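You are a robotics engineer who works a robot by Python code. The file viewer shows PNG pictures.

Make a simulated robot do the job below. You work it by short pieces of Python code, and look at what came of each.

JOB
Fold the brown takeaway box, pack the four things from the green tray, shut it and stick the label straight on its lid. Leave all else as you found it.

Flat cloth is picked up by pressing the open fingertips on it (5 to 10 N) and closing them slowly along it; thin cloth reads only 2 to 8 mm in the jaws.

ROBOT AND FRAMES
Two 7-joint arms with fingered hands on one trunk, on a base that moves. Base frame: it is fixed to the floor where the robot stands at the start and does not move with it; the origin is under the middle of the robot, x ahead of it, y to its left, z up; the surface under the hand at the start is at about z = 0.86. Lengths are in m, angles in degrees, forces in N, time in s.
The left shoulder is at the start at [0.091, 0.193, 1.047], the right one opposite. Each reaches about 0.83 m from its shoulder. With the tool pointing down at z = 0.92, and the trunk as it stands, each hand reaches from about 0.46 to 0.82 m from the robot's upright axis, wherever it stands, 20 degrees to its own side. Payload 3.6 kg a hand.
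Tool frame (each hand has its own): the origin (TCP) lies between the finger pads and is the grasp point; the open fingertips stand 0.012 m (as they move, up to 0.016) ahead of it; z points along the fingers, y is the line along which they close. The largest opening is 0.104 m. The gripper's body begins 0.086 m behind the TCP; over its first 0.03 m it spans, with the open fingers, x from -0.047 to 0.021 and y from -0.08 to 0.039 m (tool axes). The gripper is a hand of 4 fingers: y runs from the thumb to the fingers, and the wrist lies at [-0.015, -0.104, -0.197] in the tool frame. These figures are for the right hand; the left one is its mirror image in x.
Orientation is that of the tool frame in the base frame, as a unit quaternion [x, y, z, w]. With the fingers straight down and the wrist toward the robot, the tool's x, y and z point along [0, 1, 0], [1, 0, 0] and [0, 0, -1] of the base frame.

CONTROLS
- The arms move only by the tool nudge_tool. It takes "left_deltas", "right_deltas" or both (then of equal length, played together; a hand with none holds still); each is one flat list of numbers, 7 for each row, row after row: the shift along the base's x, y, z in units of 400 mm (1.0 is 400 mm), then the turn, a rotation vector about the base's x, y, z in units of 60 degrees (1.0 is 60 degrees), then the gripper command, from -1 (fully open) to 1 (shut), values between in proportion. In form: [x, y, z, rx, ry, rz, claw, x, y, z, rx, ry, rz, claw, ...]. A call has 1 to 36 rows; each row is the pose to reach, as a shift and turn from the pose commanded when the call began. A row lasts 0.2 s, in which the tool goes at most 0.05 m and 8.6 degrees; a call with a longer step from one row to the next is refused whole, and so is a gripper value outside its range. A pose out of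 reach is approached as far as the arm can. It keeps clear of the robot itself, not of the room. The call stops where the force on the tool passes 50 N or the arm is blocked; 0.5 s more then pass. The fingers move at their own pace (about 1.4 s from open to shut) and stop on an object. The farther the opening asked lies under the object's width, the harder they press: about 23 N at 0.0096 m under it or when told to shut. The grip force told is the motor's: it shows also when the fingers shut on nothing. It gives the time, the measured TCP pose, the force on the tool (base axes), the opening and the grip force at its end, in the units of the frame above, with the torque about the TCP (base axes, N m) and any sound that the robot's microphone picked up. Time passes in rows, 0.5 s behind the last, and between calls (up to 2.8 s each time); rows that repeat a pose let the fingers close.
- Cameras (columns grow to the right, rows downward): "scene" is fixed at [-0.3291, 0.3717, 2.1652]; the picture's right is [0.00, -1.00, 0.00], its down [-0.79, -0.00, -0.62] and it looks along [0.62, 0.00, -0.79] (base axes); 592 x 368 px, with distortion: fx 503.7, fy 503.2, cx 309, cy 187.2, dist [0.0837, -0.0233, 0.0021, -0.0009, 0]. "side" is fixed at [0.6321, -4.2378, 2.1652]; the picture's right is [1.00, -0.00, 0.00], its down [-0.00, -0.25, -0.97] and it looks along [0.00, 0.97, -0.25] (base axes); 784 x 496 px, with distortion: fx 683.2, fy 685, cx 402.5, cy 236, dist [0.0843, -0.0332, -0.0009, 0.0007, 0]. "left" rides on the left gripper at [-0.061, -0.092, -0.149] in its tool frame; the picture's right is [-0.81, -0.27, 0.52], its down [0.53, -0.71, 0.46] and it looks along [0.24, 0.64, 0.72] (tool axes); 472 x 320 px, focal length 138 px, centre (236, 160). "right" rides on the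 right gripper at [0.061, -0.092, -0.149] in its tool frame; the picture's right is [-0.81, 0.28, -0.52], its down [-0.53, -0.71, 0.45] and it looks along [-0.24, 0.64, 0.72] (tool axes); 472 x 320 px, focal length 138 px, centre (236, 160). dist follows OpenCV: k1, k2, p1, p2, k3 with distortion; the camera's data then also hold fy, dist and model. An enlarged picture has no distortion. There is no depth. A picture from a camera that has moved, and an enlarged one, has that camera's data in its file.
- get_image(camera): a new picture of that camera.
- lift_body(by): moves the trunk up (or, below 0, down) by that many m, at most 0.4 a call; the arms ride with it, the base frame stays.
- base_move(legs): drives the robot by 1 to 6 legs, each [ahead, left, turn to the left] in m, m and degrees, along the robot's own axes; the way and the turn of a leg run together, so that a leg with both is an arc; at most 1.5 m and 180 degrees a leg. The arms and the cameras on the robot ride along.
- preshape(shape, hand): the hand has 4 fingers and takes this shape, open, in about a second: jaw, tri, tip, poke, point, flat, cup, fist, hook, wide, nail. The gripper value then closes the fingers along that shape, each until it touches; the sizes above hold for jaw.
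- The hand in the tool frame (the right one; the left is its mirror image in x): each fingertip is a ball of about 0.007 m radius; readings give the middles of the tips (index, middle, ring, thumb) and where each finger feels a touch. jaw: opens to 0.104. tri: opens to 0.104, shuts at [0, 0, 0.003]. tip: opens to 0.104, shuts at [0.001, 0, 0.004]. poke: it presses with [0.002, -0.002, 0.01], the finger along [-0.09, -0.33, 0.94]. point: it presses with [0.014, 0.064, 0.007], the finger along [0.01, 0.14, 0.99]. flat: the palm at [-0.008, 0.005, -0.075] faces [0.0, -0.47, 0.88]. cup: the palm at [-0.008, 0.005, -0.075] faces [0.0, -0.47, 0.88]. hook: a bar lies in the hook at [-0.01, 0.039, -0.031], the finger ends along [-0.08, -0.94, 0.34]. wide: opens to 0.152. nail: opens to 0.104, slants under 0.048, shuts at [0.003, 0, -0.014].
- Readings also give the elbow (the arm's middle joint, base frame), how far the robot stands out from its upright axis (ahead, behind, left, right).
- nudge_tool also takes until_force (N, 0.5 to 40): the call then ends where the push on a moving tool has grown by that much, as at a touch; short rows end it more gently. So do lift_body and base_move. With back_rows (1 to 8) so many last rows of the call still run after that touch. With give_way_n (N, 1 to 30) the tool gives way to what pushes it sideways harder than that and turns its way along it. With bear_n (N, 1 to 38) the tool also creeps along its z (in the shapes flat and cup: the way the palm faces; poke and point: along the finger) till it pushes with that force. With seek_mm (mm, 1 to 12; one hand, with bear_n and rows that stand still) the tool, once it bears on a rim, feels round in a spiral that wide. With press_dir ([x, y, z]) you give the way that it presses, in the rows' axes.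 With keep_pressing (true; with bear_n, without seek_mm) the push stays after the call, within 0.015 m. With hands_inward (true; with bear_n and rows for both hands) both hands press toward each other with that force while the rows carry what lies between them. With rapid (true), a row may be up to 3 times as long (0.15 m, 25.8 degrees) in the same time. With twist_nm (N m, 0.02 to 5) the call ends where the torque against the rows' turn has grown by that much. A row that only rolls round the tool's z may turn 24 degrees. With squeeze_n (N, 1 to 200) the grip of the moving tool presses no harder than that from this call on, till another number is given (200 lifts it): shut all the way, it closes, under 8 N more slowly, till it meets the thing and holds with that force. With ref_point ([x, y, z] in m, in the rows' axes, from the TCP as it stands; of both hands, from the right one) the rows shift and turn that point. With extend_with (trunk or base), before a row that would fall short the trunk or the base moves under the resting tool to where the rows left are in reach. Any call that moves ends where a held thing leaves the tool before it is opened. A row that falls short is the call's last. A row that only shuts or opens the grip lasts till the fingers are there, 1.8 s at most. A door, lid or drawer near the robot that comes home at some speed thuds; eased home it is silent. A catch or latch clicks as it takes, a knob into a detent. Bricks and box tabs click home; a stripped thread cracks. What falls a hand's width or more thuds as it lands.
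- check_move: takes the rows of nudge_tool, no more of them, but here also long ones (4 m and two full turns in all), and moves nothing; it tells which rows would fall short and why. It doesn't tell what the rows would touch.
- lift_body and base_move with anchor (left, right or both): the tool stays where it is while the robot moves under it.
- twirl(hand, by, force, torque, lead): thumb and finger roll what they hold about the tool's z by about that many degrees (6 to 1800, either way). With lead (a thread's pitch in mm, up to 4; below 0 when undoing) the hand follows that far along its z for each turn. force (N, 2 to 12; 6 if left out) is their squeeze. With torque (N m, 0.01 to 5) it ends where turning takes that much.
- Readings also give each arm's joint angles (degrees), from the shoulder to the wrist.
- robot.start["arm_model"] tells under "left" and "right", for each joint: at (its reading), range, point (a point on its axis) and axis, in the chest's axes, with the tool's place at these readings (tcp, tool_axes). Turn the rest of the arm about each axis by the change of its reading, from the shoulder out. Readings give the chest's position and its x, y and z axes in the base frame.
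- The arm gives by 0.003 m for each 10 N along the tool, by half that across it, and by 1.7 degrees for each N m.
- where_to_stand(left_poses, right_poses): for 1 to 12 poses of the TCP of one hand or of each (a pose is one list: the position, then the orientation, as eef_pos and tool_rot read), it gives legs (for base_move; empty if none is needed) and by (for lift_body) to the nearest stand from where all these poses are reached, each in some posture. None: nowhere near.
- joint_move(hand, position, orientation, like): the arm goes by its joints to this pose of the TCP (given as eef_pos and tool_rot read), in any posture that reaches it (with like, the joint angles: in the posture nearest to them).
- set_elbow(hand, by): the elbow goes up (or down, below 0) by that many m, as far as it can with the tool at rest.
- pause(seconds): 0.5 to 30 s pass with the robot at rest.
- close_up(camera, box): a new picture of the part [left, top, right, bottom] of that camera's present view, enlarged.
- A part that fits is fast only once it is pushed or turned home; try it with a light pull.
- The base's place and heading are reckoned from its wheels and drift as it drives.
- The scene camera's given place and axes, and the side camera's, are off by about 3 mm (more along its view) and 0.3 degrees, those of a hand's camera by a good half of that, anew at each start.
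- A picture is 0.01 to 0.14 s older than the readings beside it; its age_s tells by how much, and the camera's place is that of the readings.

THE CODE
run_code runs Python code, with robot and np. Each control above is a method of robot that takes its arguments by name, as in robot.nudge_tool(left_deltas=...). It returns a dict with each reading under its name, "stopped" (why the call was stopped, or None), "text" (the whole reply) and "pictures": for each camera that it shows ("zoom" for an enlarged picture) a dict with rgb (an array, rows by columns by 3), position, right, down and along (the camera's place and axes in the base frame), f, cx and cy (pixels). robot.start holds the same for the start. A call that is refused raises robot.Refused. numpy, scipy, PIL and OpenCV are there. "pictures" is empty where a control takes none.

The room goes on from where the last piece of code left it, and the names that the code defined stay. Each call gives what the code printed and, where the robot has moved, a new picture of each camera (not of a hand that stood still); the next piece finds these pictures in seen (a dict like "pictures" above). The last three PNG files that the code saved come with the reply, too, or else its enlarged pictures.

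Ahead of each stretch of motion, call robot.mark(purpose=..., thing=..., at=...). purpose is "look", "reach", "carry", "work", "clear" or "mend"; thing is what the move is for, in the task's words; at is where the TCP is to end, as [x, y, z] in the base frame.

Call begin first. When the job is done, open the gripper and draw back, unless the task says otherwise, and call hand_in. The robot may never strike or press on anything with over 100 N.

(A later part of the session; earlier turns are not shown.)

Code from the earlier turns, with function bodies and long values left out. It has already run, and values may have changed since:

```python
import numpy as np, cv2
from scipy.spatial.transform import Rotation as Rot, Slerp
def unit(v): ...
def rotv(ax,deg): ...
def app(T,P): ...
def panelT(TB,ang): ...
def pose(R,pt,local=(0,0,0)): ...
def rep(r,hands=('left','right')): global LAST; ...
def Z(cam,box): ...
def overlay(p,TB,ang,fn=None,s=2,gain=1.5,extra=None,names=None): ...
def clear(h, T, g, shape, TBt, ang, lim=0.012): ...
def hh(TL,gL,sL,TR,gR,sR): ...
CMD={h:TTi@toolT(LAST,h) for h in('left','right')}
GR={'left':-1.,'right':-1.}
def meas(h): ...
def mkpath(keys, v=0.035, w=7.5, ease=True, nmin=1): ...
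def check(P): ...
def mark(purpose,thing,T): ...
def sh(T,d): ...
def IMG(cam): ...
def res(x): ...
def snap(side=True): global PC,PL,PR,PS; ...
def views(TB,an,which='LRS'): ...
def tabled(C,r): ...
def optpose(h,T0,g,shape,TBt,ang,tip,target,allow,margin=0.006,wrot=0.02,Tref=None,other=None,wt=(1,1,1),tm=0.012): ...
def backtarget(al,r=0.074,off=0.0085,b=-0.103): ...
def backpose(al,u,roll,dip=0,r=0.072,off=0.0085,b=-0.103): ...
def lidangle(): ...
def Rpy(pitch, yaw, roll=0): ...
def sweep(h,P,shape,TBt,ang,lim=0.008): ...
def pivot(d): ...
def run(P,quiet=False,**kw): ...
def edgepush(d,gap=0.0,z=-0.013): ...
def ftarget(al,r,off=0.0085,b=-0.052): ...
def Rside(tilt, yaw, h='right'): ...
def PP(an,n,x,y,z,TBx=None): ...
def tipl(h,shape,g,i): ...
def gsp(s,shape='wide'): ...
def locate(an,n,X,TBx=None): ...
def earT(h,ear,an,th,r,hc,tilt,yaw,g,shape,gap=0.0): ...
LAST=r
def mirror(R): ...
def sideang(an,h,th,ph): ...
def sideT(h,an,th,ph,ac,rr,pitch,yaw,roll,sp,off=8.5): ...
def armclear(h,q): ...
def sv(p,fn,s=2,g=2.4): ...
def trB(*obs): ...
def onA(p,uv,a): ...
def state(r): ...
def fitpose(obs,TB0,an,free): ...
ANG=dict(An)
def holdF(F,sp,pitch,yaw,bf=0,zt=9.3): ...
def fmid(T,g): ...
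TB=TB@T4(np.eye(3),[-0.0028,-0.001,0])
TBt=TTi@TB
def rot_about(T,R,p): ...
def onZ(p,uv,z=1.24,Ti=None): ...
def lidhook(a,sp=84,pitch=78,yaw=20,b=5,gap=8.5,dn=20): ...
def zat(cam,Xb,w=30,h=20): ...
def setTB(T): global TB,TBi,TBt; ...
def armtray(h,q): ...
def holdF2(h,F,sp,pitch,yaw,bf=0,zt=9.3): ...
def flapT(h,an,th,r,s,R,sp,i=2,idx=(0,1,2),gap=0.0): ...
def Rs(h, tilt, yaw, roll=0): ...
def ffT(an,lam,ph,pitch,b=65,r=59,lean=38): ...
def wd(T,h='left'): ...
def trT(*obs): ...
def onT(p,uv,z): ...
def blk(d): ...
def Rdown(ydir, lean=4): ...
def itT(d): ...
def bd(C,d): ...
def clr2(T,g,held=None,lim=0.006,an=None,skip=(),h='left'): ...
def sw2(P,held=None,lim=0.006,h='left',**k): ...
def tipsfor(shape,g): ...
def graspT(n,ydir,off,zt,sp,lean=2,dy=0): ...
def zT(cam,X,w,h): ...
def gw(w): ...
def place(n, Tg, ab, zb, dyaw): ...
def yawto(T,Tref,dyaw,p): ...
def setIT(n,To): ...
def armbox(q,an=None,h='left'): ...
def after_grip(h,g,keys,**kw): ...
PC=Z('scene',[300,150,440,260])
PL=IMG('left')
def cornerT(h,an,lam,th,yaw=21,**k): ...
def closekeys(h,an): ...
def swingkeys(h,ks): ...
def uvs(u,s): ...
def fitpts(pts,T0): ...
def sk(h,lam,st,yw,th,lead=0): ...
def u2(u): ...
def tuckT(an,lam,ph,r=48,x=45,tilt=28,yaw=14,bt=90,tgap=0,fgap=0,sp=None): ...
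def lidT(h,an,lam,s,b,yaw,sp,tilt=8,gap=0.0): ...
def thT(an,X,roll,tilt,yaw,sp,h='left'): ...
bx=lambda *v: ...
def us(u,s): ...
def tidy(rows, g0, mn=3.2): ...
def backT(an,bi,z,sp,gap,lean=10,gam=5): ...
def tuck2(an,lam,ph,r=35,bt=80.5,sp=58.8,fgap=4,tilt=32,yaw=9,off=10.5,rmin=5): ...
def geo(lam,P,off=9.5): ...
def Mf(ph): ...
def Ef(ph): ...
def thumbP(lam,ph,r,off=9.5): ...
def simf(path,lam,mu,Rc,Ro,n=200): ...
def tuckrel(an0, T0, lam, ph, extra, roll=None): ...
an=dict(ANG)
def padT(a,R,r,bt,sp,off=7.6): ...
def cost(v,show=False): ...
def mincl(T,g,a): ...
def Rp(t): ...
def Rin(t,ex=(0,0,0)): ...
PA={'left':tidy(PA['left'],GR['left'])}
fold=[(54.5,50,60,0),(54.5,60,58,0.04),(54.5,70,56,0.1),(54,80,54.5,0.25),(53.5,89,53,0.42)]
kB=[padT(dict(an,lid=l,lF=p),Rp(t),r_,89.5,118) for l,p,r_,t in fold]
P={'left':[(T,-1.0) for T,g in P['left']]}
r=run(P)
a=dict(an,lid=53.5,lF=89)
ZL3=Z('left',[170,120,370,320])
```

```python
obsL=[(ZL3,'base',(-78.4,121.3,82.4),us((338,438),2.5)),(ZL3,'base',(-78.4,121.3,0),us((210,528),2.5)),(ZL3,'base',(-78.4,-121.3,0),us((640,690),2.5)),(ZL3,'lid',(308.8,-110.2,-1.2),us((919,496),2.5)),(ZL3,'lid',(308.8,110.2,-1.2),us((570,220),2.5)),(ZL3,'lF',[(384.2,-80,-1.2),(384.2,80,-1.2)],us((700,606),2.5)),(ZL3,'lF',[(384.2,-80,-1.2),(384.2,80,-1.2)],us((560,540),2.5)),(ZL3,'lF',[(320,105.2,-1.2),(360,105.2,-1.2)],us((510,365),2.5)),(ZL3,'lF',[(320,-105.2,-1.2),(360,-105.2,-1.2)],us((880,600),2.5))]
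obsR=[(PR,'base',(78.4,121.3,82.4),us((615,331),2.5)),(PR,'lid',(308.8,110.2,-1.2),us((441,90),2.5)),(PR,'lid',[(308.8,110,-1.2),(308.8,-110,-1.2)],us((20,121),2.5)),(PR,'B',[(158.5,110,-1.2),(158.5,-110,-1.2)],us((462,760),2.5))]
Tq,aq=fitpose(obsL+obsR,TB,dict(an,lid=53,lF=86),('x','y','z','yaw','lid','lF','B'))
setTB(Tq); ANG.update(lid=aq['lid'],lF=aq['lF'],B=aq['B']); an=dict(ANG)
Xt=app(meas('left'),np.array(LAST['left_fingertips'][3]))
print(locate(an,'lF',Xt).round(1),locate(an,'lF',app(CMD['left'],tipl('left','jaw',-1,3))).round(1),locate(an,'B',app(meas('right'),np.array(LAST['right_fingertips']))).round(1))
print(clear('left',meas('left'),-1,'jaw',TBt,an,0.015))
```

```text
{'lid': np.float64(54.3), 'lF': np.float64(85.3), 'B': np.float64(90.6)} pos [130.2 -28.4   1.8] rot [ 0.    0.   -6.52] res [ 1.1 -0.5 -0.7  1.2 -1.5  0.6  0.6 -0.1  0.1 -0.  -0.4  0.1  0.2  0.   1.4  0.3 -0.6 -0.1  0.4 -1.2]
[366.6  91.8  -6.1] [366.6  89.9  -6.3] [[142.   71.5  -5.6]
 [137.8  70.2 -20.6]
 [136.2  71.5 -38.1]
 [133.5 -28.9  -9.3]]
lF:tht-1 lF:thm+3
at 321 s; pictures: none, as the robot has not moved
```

```python
Rn=CMD['left'][:3,:3].copy()
def Rk(dr,tl=0): return TBt[:3,:3]@rotv((0,1,0),-dr)@rotv((1,0,0),tl)@TBt[:3,:3].T@Rn
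for dr,tl in ((0,0),(0,8),(-10,8)):
    print(dr,tl)
    for l,p,r_ in [(54,97,56.4),(54,115,54),(60,115,53.3),(65,115,52.7),(67,115,52.5)]:
        a=dict(an,lid=l,lF=p); T,g=padT(a,Rk(dr,tl),r_,90,118,off=6.3)
        print('  ',l,p,(Rk(dr,tl).T@panelT(TBt,a)['lF'][:3,2]).round(2),(app(np.linalg.inv(TBt),PP(a,'lF',384.2,0,0))*1e3).round()[[0,2]],int(wd(T)),clear('left',T,g,'jaw',TBt,a,0.009))
```

```text
0 0
   54 97 [0.37 0.81 0.45] [-83. 102.] 310 lF:tht-2 lF:thm+2
   54 115 [0.08 0.91 0.42] [-60.  94.] 326 lF:tht-2 lF:thm+0 lL:thm+1 lL:tht+4
   60 115 [-0.02  0.92  0.4 ] [-61.  80.] 332 lF:tht-2 lF:thm+0 lL:thm+1 lL:tht+4
   65 115 [-0.11  0.92  0.38] [-61.  68.] 338 lF:tht-2 lF:thm+0 lL:thm+0 iL:thm+3 sL:thm+3 lL:tht+4 F:thm+5 F:tht+5 oL:thm+5 FL:thm+8 iL:tht+8 sL:tht+8 oL:tip1+9 sL:tip1+9
   67 115 [-0.14  0.92  0.37] [-60.  63.] 341 iL:thm-2 lF:tht-2 sL:thm-2 lF:thm-1 F:thm+0 lL:thm+0 oL:thm+0 F:tht+1 FL:thm+4 lL:tht+4 iL:tht+6 sL:tht+6 oL:tip0+8 sL:tip0+8 oL:tip1+9
0 8
   54 97 [0.36 0.79 0.51] [-83. 102.] 296 lF:tht-2 lF:thm+2
   54 115 [0.07 0.9  0.44] [-60.  94.] 312 lF:tht-2 lF:thm+1 lL:thm+2 lL:tht+5
   60 115 [-0.03  0.91  0.4 ] [-61.  80.] 317 lF:tht-2 lF:thm+0 lL:thm+1 lL:tht+5
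   65 115 [-0.11  0.92  0.37] [-61.  68.] 323 lF:tht-2 lF:thm-1 lL:thm+0 F:tht+5 lL:tht+5 iL:thm+6 sL:thm+6 F:thm+7 oL:thm+9
   67 115 [-0.14  0.92  0.36] [-60.  63.] 326 lF:tht-2 lF:thm-1 lL:thm+0 iL:thm+1 sL:thm+1 F:tht+2 F:thm+3 lL:tht+5 oL:thm+5 FL:thm+6 iL:tht+7 sL:tht+7
-10 8
   54 97 [0.2  0.86 0.47] [-83. 102.] 295 lF:tht-2 lF:thm+1
   54 115 [-0.09  0.92  0.38] [-60.  94.] 311 lF:tht-2 lF:thm-1 lL:thm+0 lL:tht+5
   60 115 [-0.19  0.92  0.34] [-61.  80.] 316 lF:thm-2 lF:tht-2 lL:thm+0 lL:tht+4
   65 115 [-0.27  0.91  0.3 ] [-61.  68.] 321 lF:thm-2 lF:tht-2 lL:thm-1 lL:tht+4 F:tht+5 oL:tip0+5 sL:tip0+5 iL:thm+6 sL:thm+6 BL:tip0+8 F:thm+8 oL:thm+9
   67 115 [-0.3   0.91  0.29] [-60.  63.] 323 lF:thm-2 lF:tht-2 lL:thm-1 iL:thm+1 sL:thm+1 F:tht+2 F:thm+4 lL:tht+4 oL:thm+5 oL:tip0+5 sL:tip0+6 BL:tip0+7 FL:thm+7 iL:tht+7 sL:tht+7
at 321 s; pictures: none, as the robot has not moved
```

```python
def Rk(tl,yw): return TBt[:3,:3]@rotv((0,0,1),yw)@rotv((1,0,0),tl)@TBt[:3,:3].T@Rn
kB=[]
for l,p,r_,t in [(54,94,56.8,0.3),(53.8,104,55.5,0.65),(54,113,54.2,1),(60,113,53.5,1),(65,113,53,1)]:
    a=dict(an,lid=l,lF=p); R=Rk(5*t,6*t); T,g=padT(a,R,r_,90,118,off=6.0); kB.append((T,-1.0))
    print('  ',l,p,(R.T@panelT(TBt,a)['lF'][:3,2]).round(2),(app(np.linalg.inv(TBt),PP(a,'lF',384.2,0,0))*1e3).round()[[0,2]],int(wd(T)),clear('left',T,g,'jaw',TBt,a,0.009))
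P=mkpath({'left':kB[:3]},v=0.005,w=3); check(P)
mark('work','front flap of the lid',kB[2][0])
r=run(P); rep(r,('right',))
snap(); a=dict(an,lid=54,lF=113)
ZL3=Z('left',[170,120,370,320])
overlay(ZL3,TB,a,'a.png',s=2.5); sv(ZL3,'b.png',2.5,1.6); sv(PR,'c.png',2.5,1.6)
```

```text
54 94 [0.41 0.77 0.48] [-86. 104.] 300 lF:tht-2 lF:thm+2
   53.8 104 [0.24 0.82 0.51] [-74.  99.] 300 lF:tht-2 lF:thm+2
   54 113 [0.08 0.85 0.52] [-63.  95.] 300 lF:tht-2 lF:thm+2 lL:thm+5 lL:tht+7
   60 113 [-0.02  0.87  0.5 ] [-64.  80.] 306 lF:tht-2 lF:thm+2 lL:thm+4 lL:tht+7
   65 113 [-0.11  0.87  0.47] [-63.  68.] 312 lF:tht-2 lF:thm+1 F:tht+4 lL:thm+4 iL:thm+5 sL:thm+5 F:thm+6 lL:tht+7 oL:thm+8 iL:tht+9 sL:tht+9
6 rows: ['every row is in reach']
t 324.5 stopped: None
left T-pos [129.6  92.2 120.5] F [-3.2  0.3  0. ] w 0.0942 gf 0.1 q [22.4, 46.7, -20.0, 131.4, 15.2, -30.2, 105.7] elb [-264.  411.  117.]
  | left_touch: [-, -, -, [0.0008, -0.0528, 0.0041]]
  | right_touch: [[0.0107, 0.0514, 0.0073], -, -, -]
  | left joints allow a turn about the tool's z of: [360.0, -120.0]
  err left [-0.4 -0.3 -0.3] [-0.5 -0.  -0.2]
t 324.5 stopped: None
right T-pos [219.7 -17.5  65.4] F [ 5.  -0.9 -0.2] w 0.0861 gf 0.1 q [89.7, 14.0, -51.0, 52.2, 92.2, -83.6, -52.0] elb [  -2. -250.  225.]
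  | left_touch: [-, -, -, [0.0008, -0.0528, 0.0041]]
  | right_touch: [[0.0107, 0.0514, 0.0073], -, -, -]
  | left joints allow a turn about the tool's z of: [360.0, -120.0]
at 327 s; pictures: scene, left, side, a.png, b.png, c.png
```

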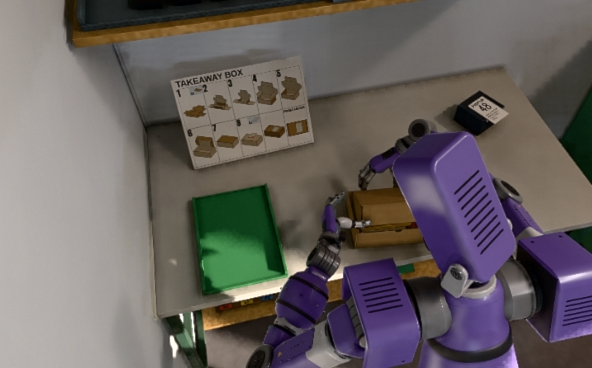

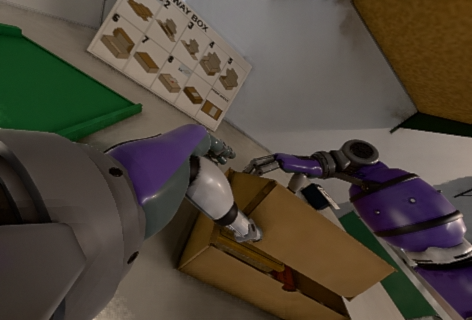

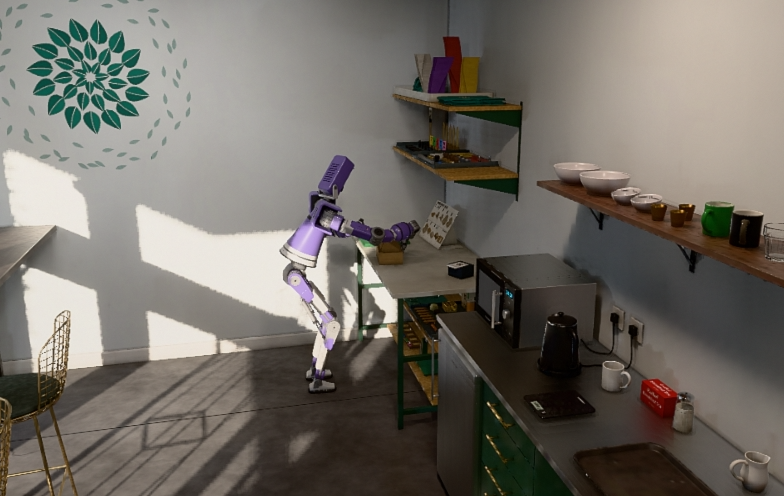

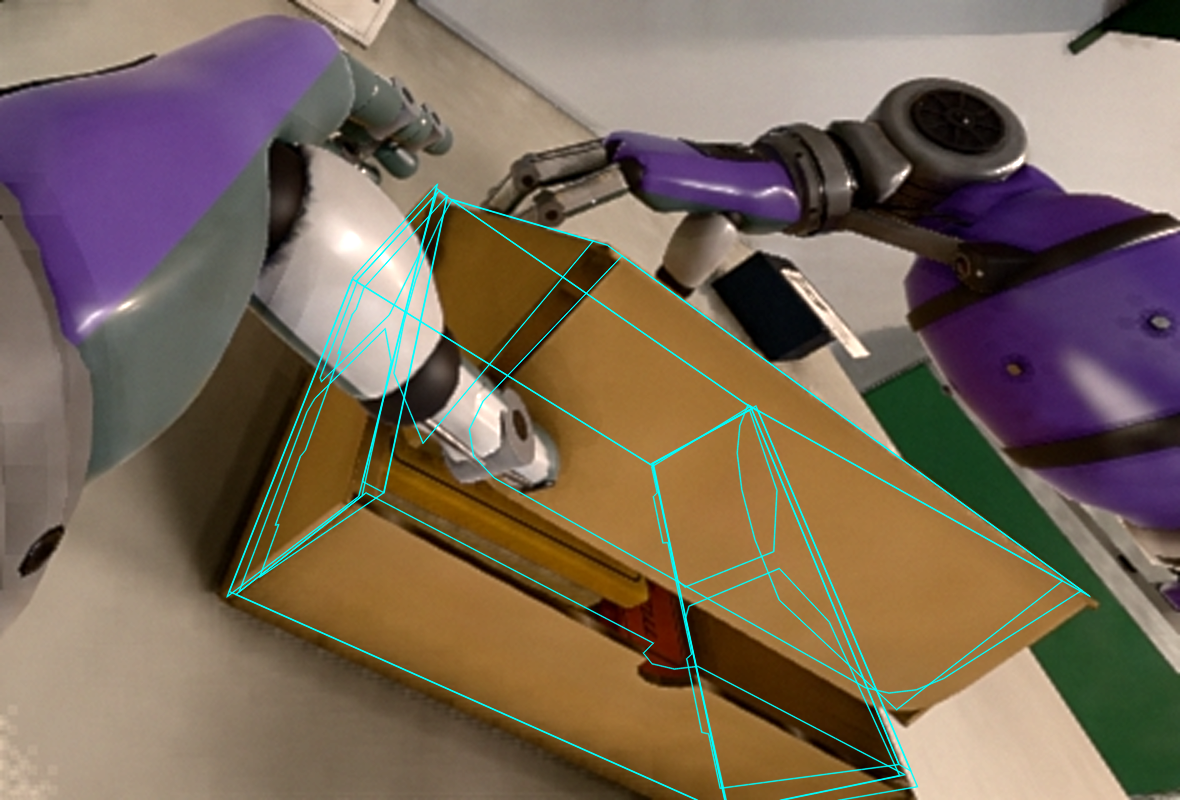

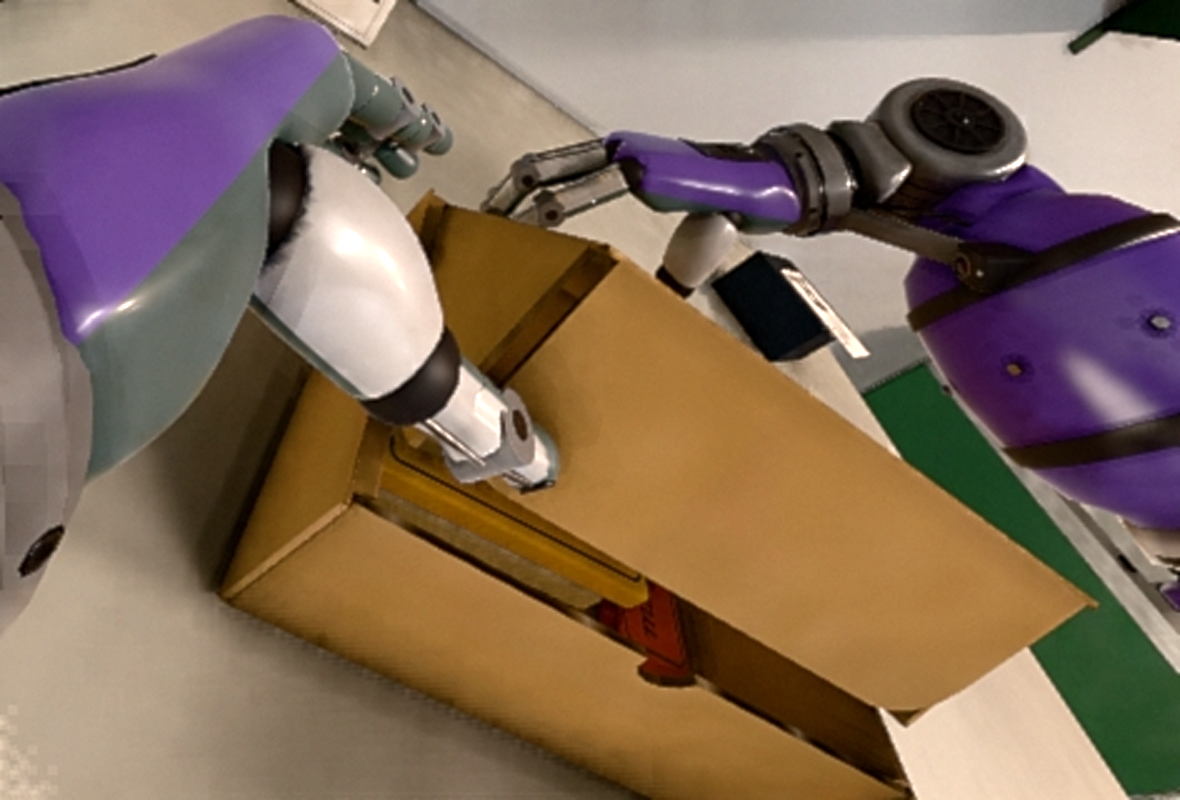

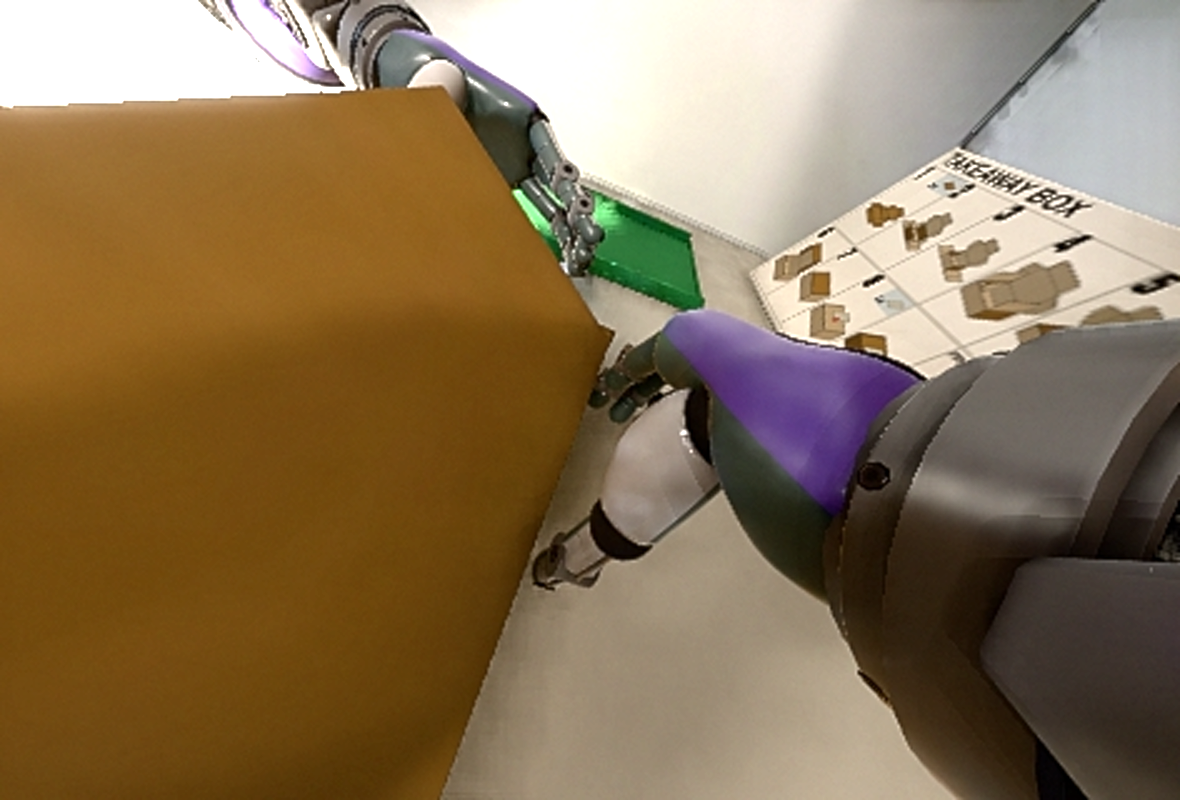

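```python
obsL=[(ZL3,'base',(-78.4,121.3,82.4),us((346,501),2.5)),(ZL3,'base',(-78.4,121.3,0),us((220,595),2.5)),(ZL3,'base',(78.4,121.3,82.4),us((431,189),2.5)),(ZL3,'lid',(308.8,-110.2,-1.2),us((1098,603),2.5)),(ZL3,'lid',(308.8,110.2,-1.2),us((608,246),2.5)),(ZL3,'lF',[(384.2,-80,-1.2),(384.2,80,-1.2)],us((800,668),2.5)),(ZL3,'lF',[(384.2,-80,-1.2),(384.2,80,-1.2)],us((560,528),2.5)),(ZL3,'lF',[(320,105.2,-1.2),(360,105.2,-1.2)],us((515,375),2.5)),(ZL3,'F',[(-157.8,100,-1.2),(-157.8,-100,-1.2)],us((850,768),2.5)),(ZL3,'F',[(-157.8,100,-1.2),(-157.8,-100,-1.2)],us((450,552),2.5)),(ZL3,'base',[(-77.5,100,-1),(-77.5,-100,-1)],us((600,779),2.5))]
obsR=[(PR,'base',(78.4,121.3,82.4),us((615,332),2.5)),(PR,'lid',(308.8,110.2,-1.2),us((444,86),2.5)),(PR,'lid',[(308.8,110,-1.2),(308.8,-110,-1.2)],us((20,107),2.5)),(PR,'B',[(158.5,110,-1.2),(158.5,-110,-1.2)],us((455,760),2.5))]
Tq,aq=fitpose(obsL+obsR,TB,dict(an,lid=53,lF=113),('x','y','z','yaw','lid','lF','B','F'))
setTB(Tq); ANG.update(lid=aq['lid'],lF=aq['lF'],B=aq['B'],F=aq['F']); an=dict(ANG)
Lc=locate(an,'lF',app(CMD['left'],tipl('left','jaw',-1,3))); print(Lc.round(1),locate(an,'B',app(meas('right'),np.array(LAST['right_fingertips']))).round(1))
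Rn=CMD['left'][:3,:3].copy(); kB=[]
for l in (57,61,64,65.5):
    a=dict(an,lid=l); T,g=padT(a,Rk((l-54)*0.3,0),Lc[0]-308.8-(l-54)*0.11,Lc[1],118,off=-Lc[2]); kB.append((T,-1.0))
    print('  ',l,(app(np.linalg.inv(TBt),PP(a,'lF',384.2,0,0))*1e3).round()[[0,2]],int(wd(T)),clear('left',T,g,'jaw',TBt,a,0.009))
```

```text
{'lid': np.float64(54.8), 'lF': np.float64(110.0), 'B': np.float64(89.3), 'F': np.float64(90.7)} pos [127.2 -28.3   0.4] rot [ 0.    0.   -7.52] res [ 0.4 -0.9 -0.8  1.   2.4 -1.  -0.9 -0.9 -0.4 -2.3 -0.1 -0.2  0.7  0.  -0.  -1.1 -1.8  0.7 -2.5  0.8  0.2  1.4]
[363.3  89.1  -4.1] [[144.1  71.8  -5.7]
 [139.7  72.  -21.4]
 [138.5  73.5 -39. ]
 [135.2 -27.3 -11.8]]
   57 [-65.  91.] 300 lF:tht-4 lF:thm+0 lL:thm+6 lL:tht+8
   61 [-66.  81.] 302 lF:tht-4 lF:thm+0 lL:thm+6 lL:tht+8
   64 [-66.  74.] 304 lF:tht-4 lF:thm+0 lL:thm+6 lL:tht+8
   65.5 [-65.  70.] 305 lF:tht-4 lF:thm+0 lL:thm+5 F:tht+6 iL:thm+8 lL:tht+8 sL:thm+8 F:thm+9
at 327 s; pictures: none, as the robot has not moved
```

```python
a=dict(an,lid=66.3); kB[-1]=(padT(a,Rk(3.6,0),Lc[0]-308.8-1.3,Lc[1],118,off=-Lc[2])[0],-1.0)
P=mkpath({'left':kB},v=0.005,w=3)
mark('work','front flap of the lid',kB[-1][0])
r=run(P,until_force=5); rep(r,('right',))
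snap()
ZL3=Z('left',[170,120,370,320])
overlay(ZL3,TB,a,'a.png',s=2.5); sv(ZL3,'b.png',2.5,1.6); ZS=Z('side',[365,235,415,270]); sv(ZS,'c.png',1.6,1.4)
```

```text
t 329.3 stopped: None
left T-pos [125.2  93.2  94.3] F [ 0.1 -0.5  0.1] w 0.0976 gf 0.1 q [21.0, 46.2, -21.7, 130.4, 10.0, -30.0, 105.4] elb [-268.  407.  113.]
  | right_touch: [[0.0126, 0.0503, 0.0064], -, -, -]
  | left joints allow a turn about the tool's z of: [330.0, -120.0]
  err left [-0.1  0.3 -0.9] [-0.5  0.   0.2]
t 329.3 stopped: None
right T-pos [219.1 -17.1  65.4] F [-0.1 -0.2  0. ] w 0.0864 gf 0.1 q [90.0, 14.1, -51.0, 52.7, 92.3, -83.9, -51.8] elb [   0. -250.  224.]
  | right_touch: [[0.0126, 0.0503, 0.0064], -, -, -]
  | left joints allow a turn about the tool's z of: [330.0, -120.0]
at 333 s; pictures: scene, left, side, a.png, b.png, c.png
```

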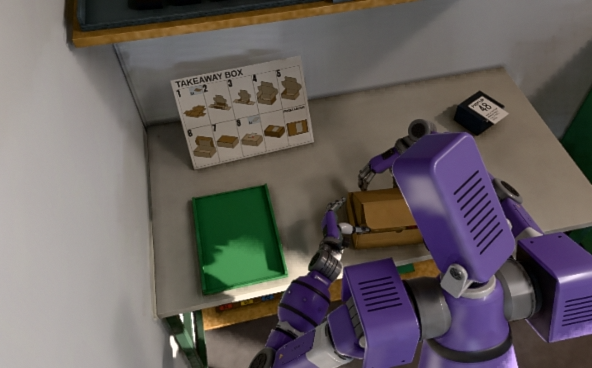

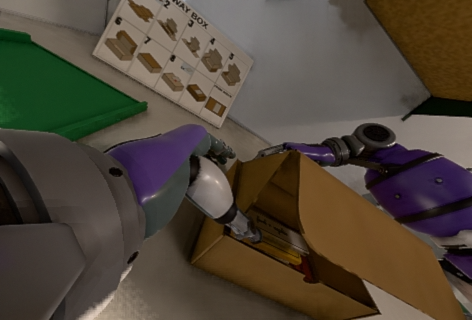

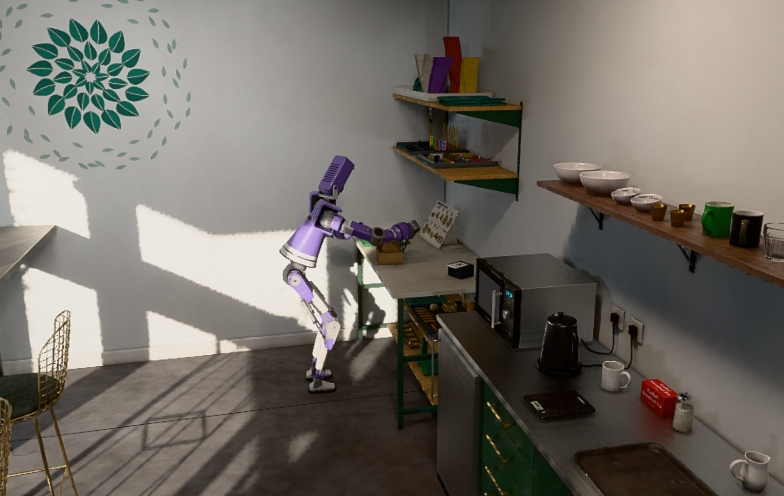

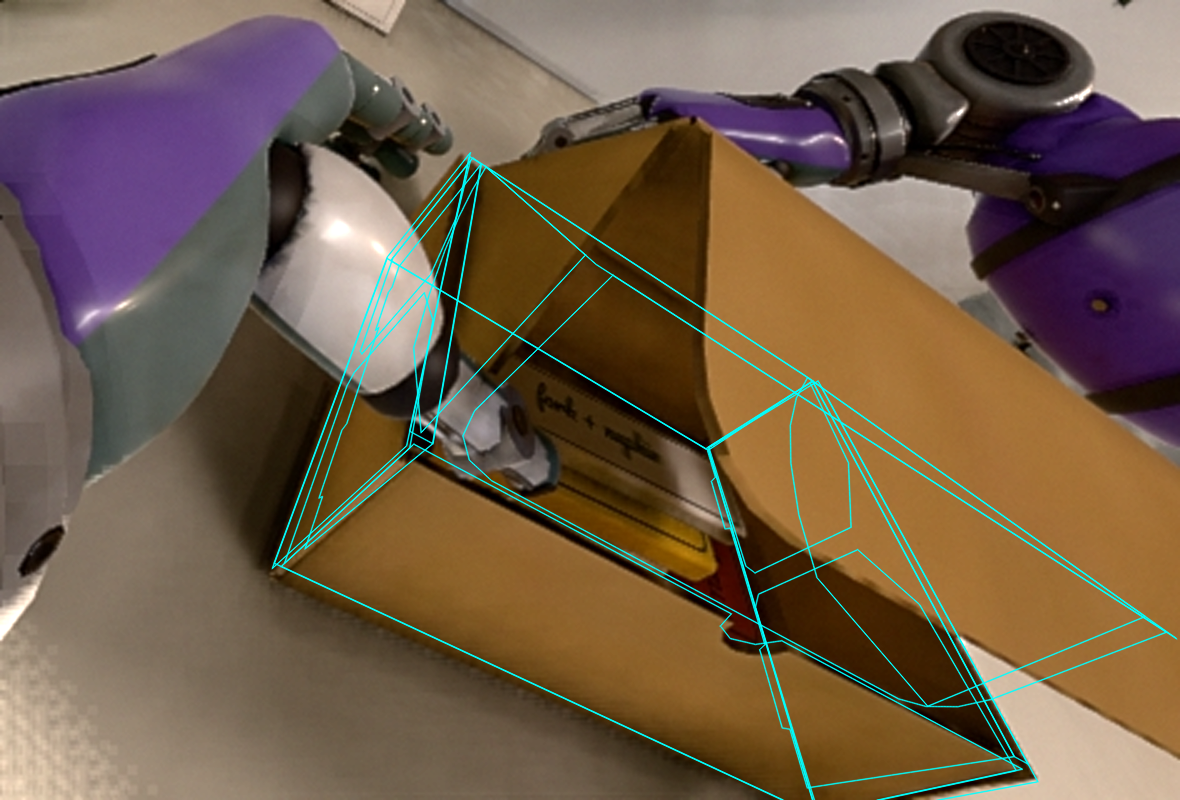

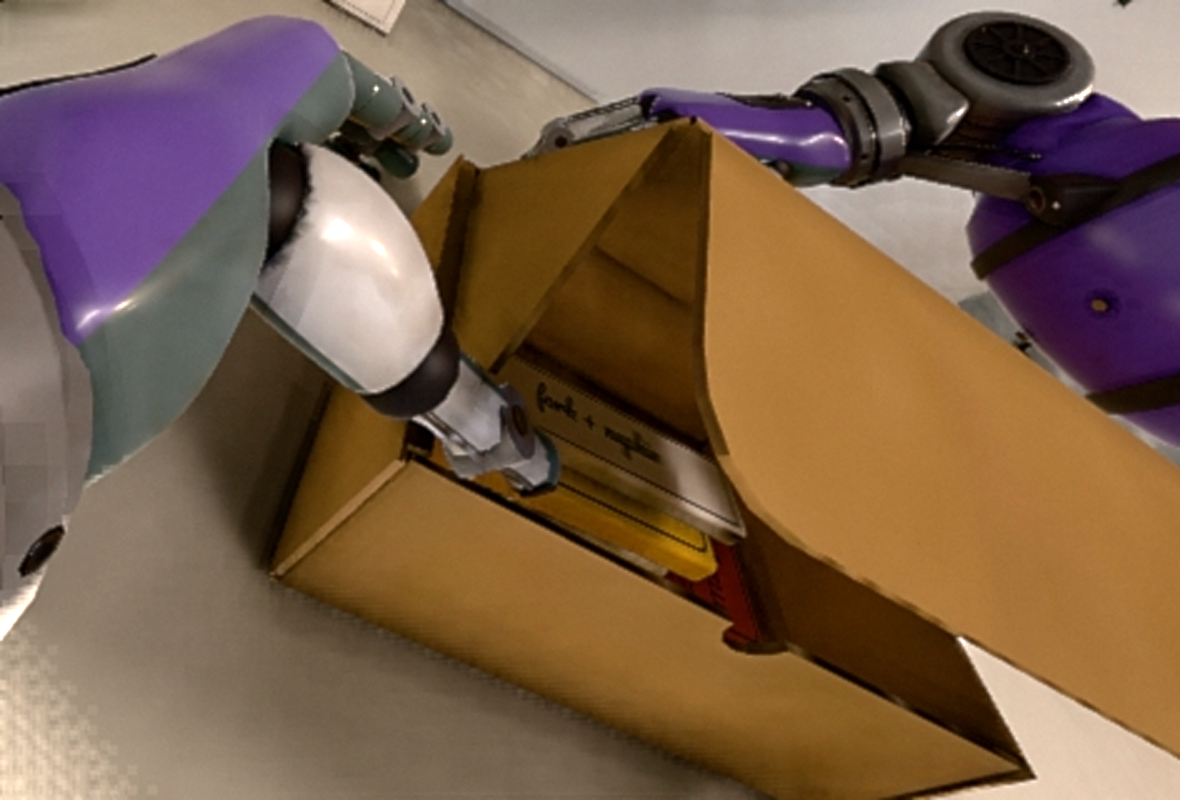

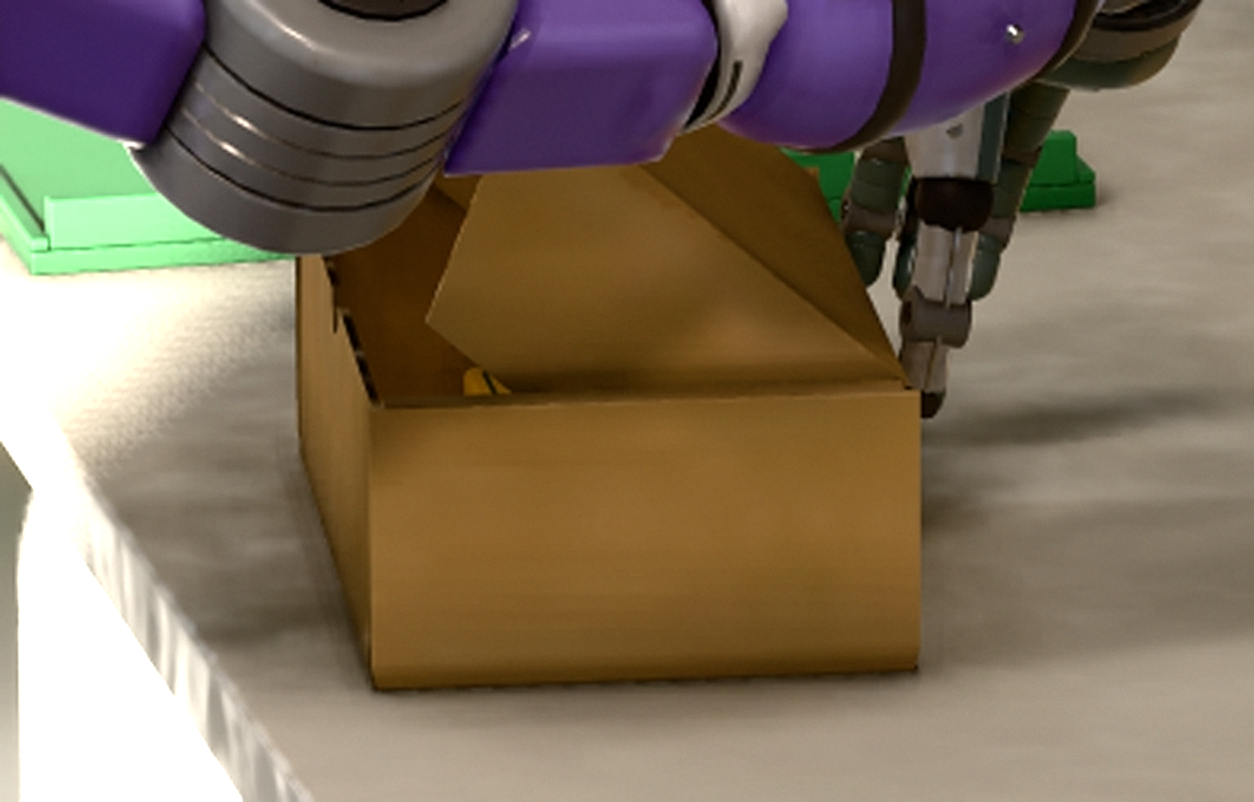

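```python
ZL3=Z('left',[180,130,472,320]); sv(ZL3,'a.png',2.5,1.6); sv(PR,'b.png',2.5,1.6)
```

```text
at 335 s; pictures: a.png, b.png
```

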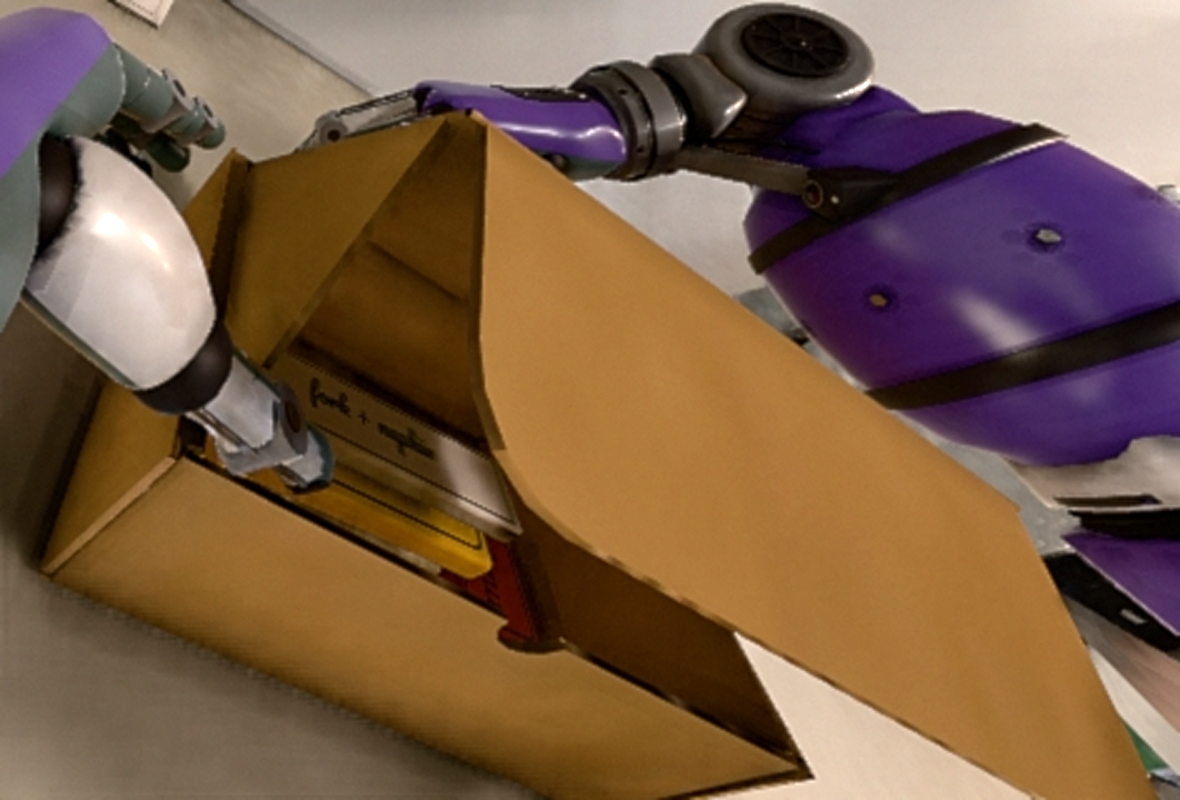

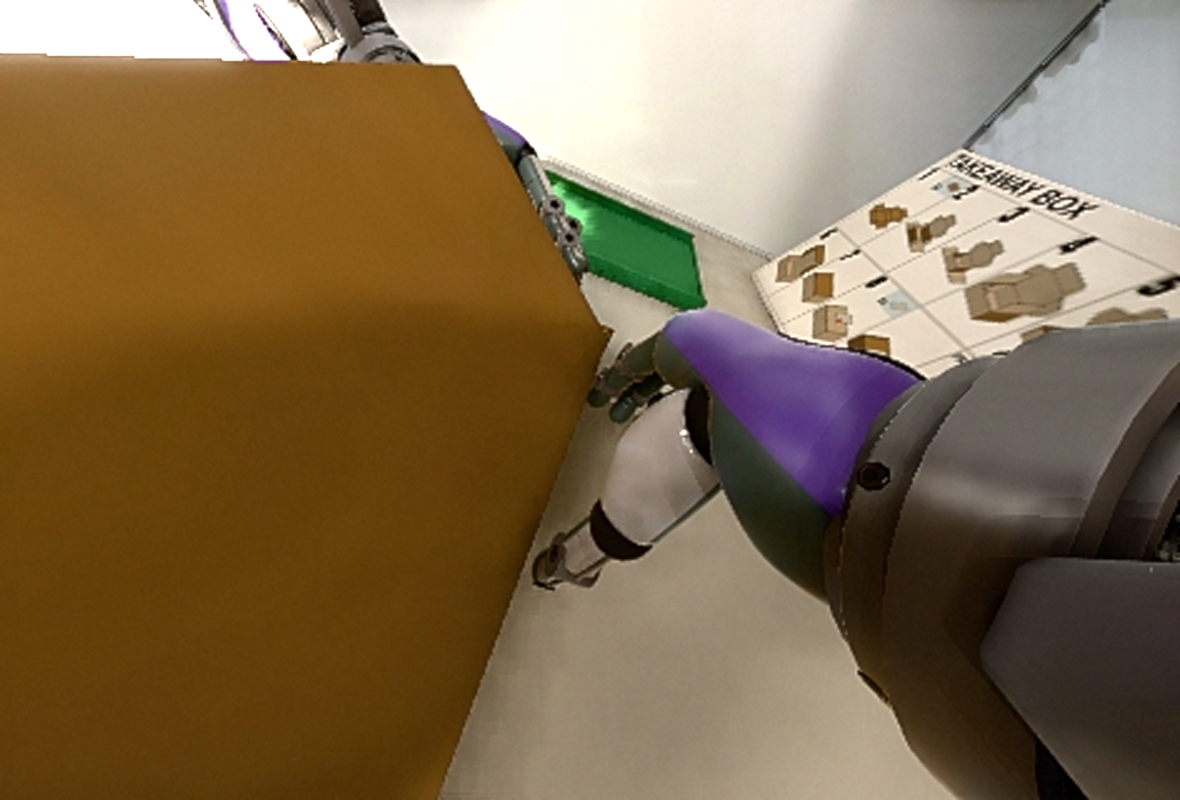

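```python
obsL=[(ZL3,'base',(-78.4,121.3,82.4),us((170,457),2.5)),(ZL3,'base',(-78.4,121.3,0),us((41,570),2.5)),(ZL3,'base',(78.4,121.3,82.4),us((235,149),2.5)),(ZL3,'base',(-78.4,-121.3,82.4),us((815,778),2.5)),(ZL3,'lid',(308.8,-110.2,-1.2),us((1020,510),2.5)),(ZL3,'lid',(308.8,110.2,-1.2),us((476,111),2.5)),(ZL3,'lF',[(384.2,-80,-1.2),(384.2,80,-1.2)],us((950,748),2.5)),(ZL3,'lF',[(384.2,-80,-1.2),(384.2,80,-1.2)],us((650,580),2.5)),(ZL3,'lF',[(320,105.2,-1.2),(360,105.2,-1.2)],us((481,330),2.5)),(ZL3,'F',[(-157.8,100,-1.2),(-157.8,-100,-1.2)],us((700,722),2.5)),(ZL3,'F',[(-157.8,100,-1.2),(-157.8,-100,-1.2)],us((300,517),2.5)),(ZL3,'base',[(-77.5,100,-1),(-77.5,-100,-1)],us((450,760),2.5))]
obsR=[(PR,'base',(78.4,121.3,82.4),us((612,329),2.5)),(PR,'lid',(308.8,110.2,-1.2),us((457,66),2.5)),(PR,'lid',[(308.8,110,-1.2),(308.8,-110,-1.2)],us((20,55),2.5)),(PR,'B',[(158.5,110,-1.2),(158.5,-110,-1.2)],us((451,760),2.5))]
Tq,aq=fitpose(obsL+obsR,TB,dict(an,lid=46,lF=55),('x','y','z','yaw','lid','lF','B','F'))
setTB(Tq); ANG.update(lid=aq['lid'],lF=aq['lF'],B=aq['B'],F=aq['F']); an=dict(ANG)
print((app(np.linalg.inv(TBt),app(meas('left'),tipl('left','jaw',-1,3)))*1e3).round(1),locate(an,'B',app(meas('right'),np.array(LAST['right_fingertips']))).round(1))
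```

```text
{'lid': np.float64(48.9), 'lF': np.float64(63.7), 'B': np.float64(90.4), 'F': np.float64(90.5)} pos [126.2 -28.1  -0.2] rot [ 0.    0.   -6.69] res [ 1.  -0.9 -1.   1.8  1.  -1.2  0.4  0.6 -0.6 -0.9 -1.5 -1.   0.   0.3  0.3 -0.1  0.1 -1.4  0.1  1.4 -1.9  0.2  0.1  1.1]
[-65.7  90.   90.4] [[143.7  71.7  -7.1]
 [139.9  70.9 -23.8]
 [138.4  72.2 -41.3]
 [135.6 -28.3 -13. ]]
at 335 s; pictures: none, as the robot has not moved
```

```python
Rn=CMD['left'][:3,:3].copy(); RR=CMD['right'][:3,:3].copy(); gR=GR['right']
def pressT(a,s,bi,gap=0.0,R=None,off=8.6):
    R=RR if R is None else R; g=gR; ti,tt=tipl('right','jaw',g,0),tipl('right','jaw',g,3)
    n=panelT(TBt,a)['lid'][:3,2]; e=panelT(TBt,a)['lid'][:3,1]; d=R@(ti-tt); ax=unit(np.cross(n,e))
    R=Rot.from_rotvec(ax*np.arctan2(d@n,d@e)).as_matrix()@R
    T=pose(R,PP(a,'lid',157.9+s,bi,-off-gap),ti); return T,g
a51=dict(an,lid=51)
T,g=pressT(a51,62,76); print(locate(a51,'lid',app(T,np.array([tipl('right','jaw',g,j) for j in range(4)]))).round(1),np.degrees(Rot.from_matrix(T[:3,:3]@RR.T).as_rotvec()).round(1),clear('right',T,g,'jaw',TBt,a51,0.012),int(wd(T,'right')))
bx=lambda *v: app(TBt,np.array(v)/1e3); tl=tipl('left','jaw',-1,3)
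kL=[pose(Rk(0,0),bx(-70,108,102),tl),pose(Rk(0,0),bx(-84,128,124),tl),pose(Rk(-8,0),bx(-104,126,166),tl),padT(a51,Rk(-16,0),58,104,118,off=22)[0],padT(a51,Rk(-20,0),59,91,118,off=14)[0]]
```

```text
[[219.9  76.   -8.6]
 [204.3  76.5 -15.3]
 [190.5  76.9 -26.1]
 [209.9 -23.7  -8.6]] [-1.6  0.2  1.2] lid:tht+1 lid:tip0+1 lid:tip1+7 507
at 335 s; pictures: none, as the robot has not moved
```

```python
kR=[sh(CMD['right'],TBt[:3,:3]@np.array([0.005,0,0.022])),sh(CMD['right'],TBt[:3,:3]@np.array([-0.006,0.002,0.052])),pressT(an,58,76,gap=12)[0],pressT(an,62,76,gap=3)[0],pressT(a51,62,76)[0]]
P=mkpath({'left':[(T,-1.0) for T in kL],'right':[(T,gR) for T in kR]},v=[0.012,0.02,0.022,0.014,0.006],w=6)
for i,((T,g),(T2_,g2)) in enumerate(zip(P['left'],P['right'])):
    print(i,locate(an,'lF',app(T,tl)).round(),'L',clear('left',T,g,'jaw',TBt,an,0.010),int(wd(T)),'| R',clear('right',T2_,g2,'jaw',TBt,an,0.006),hh(T,g,'jaw',T2_,g2,'jaw'))
check(P)
```

```text
0 [369.  94.  69.] L lL:thm+1 lL:tht+4 F:tht+7 iL:thm+7 sL:thm+7 iL:tht+8 sL:tht+8 F:thm+9 oL:thm+9 306 | R B:tip0+3 lid:tip0+4 B:mid+6 lid:mid+6 77(tip0,mid)
1 [368. 104.  62.] L lL:tht+3 lL:thm+8 302 | R B:tip0+5 lid:tip0+5 86(tip0,mid)
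2 [369. 116.  51.] L lL:tht+8 297 | R  98(tip0,mid)
3 [373. 128.  34.] L  285 | R  107(tip0,mid)
4 [374. 127.   8.] L  267 | R  103(tip0,mid)
5 [375. 126. -13.] L  258 | R  99(tip0,mid)
6 [374. 114. -16.] L  261 | R  85(tip0,mid)
7 [372. 102. -18.] L lF:tht+10 262 | R lid:tht+3 lid:tip0+3 71(tip1,mid)
8 [372.  95. -16.] L lF:tht+8 265 | R lid:tht+0 lid:tip0+0 64(tip1,mid)
9 [373.  91. -12.] L lF:tht+4 lF:thm+7 269 | R lid:tht-1 lid:tip0-1 59(tip1,mid)
10 [373.  91.  -9.] L lF:tht+1 lF:thm+5 271 | R lid:tip0-2 lid:tht-1 lid:tip1+6 58(tip1,mid)
11 rows: ['every row is in reach']
at 337 s; pictures: scene, side
```

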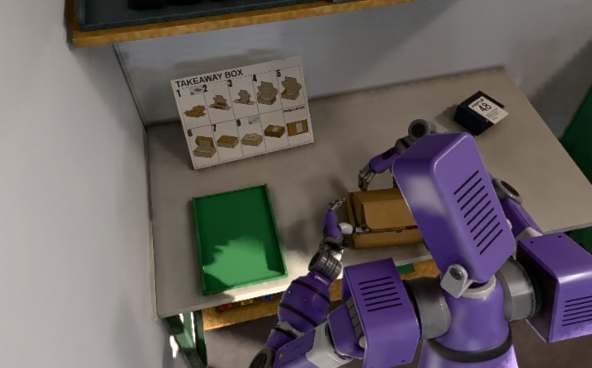

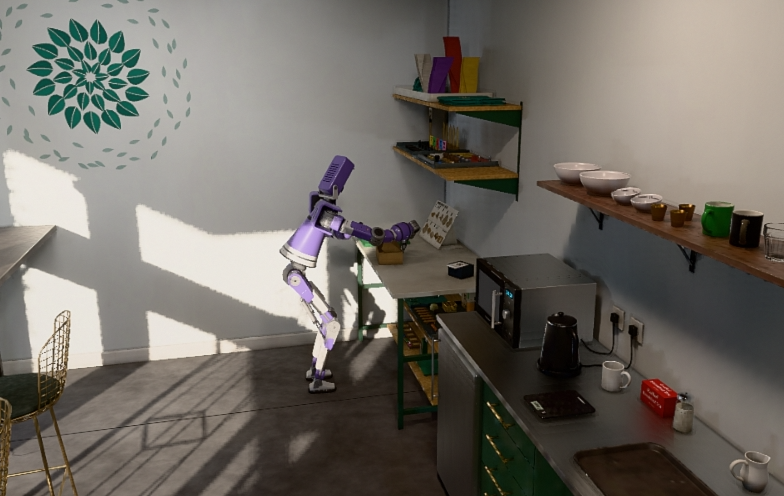

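```python
kL=[pose(Rk(0,0),bx(-78,104,100),tl),pose(Rk(0,-2),bx(-90,128,122),tl),pose(Rk(-8,-5),bx(-100,127,170),tl),padT(a51,Rk(-16,-3),56,104,118,off=25)[0],padT(a51,Rk(-20,0),58,91,118,off=17)[0]]
P=mkpath({'left':[(T,-1.0) for T in kL],'right':[(T,gR) for T in kR]},v=[0.01,0.018,0.02,0.012,0.005],w=6)
for i,((T,g),(T2_,g2)) in enumerate(zip(P['left'],P['right'])):
    print(i,locate(an,'lF',app(T,tl)).round(),'L',clear('left',T,g,'jaw',TBt,an,0.010),int(wd(T)))
mark('mend','lid and its front flap',kL[-1])
r=run(P)
snap()
ZL3=Z('left',[170,120,400,320])
overlay(ZL3,TB,a51,'a.png',s=2.5); overlay(PR,TB,a51,'b.png',s=2.5); overlay(PS,TB,a51,'c.png',s=1.7);
```

```text
0 [371.  92.  69.] L lL:thm+3 F:tht+6 iL:thm+7 lL:tht+7 sL:thm+7 F:thm+8 iL:tht+9 oL:thm+9 sL:tht+9 305
1 [374.  97.  64.] L F:tht+7 lL:tht+7 lL:thm+8 iL:tht+9 sL:tht+9 300
2 [377. 105.  57.] L  295
3 [379. 119.  46.] L  290
4 [379. 128.  31.] L  285
5 [374. 128.   8.] L  278
6 [369. 128. -13.] L  275
7 [371. 121. -18.] L  274
8 [371. 107. -20.] L  269
9 [370. 100. -20.] L  267
10 [371.  95. -18.] L  266
11 [372.  91. -15.] L lF:tht+7 lF:thm+9 267
12 [372.  91. -13.] L lF:tht+5 lF:thm+7 269
t 340.7 stopped: None
left T-pos [ 90.5  97.7 159.2] F [ 0.1 -0.4  0.1] w 0.0978 gf 0.0 q [9.7, 45.3, -9.8, 138.4, 18.9, -23.2, 113.8] elb [-308.  409.  119.]
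right T-pos [171.1  -5.8 127.3] F [2.1 0.2 2.6] w 0.0856 gf 0.2 q [90.0, 20.2, -51.1, 74.3, 93.8, -86.6, -35.2] elb [  -6. -286.  230.]
  | right_touch: [[0.0102, 0.0536, 0.0112], -, -, [0.0028, -0.0576, 0.0103]]
  | left joints allow a turn about the tool's z of: [360.0, -170.0]
  | right joints allow a turn about the tool's z of: [190.0, -50.0]
  err left [ 0.7  0.1 -0.3] [-0.2 -0.   0.2]
  err right [1.2 1.3 1.9] [-0.2 -0.1  0.1]
at 343 s; pictures: scene, right, left, side, a.png, b.png, c.png
```

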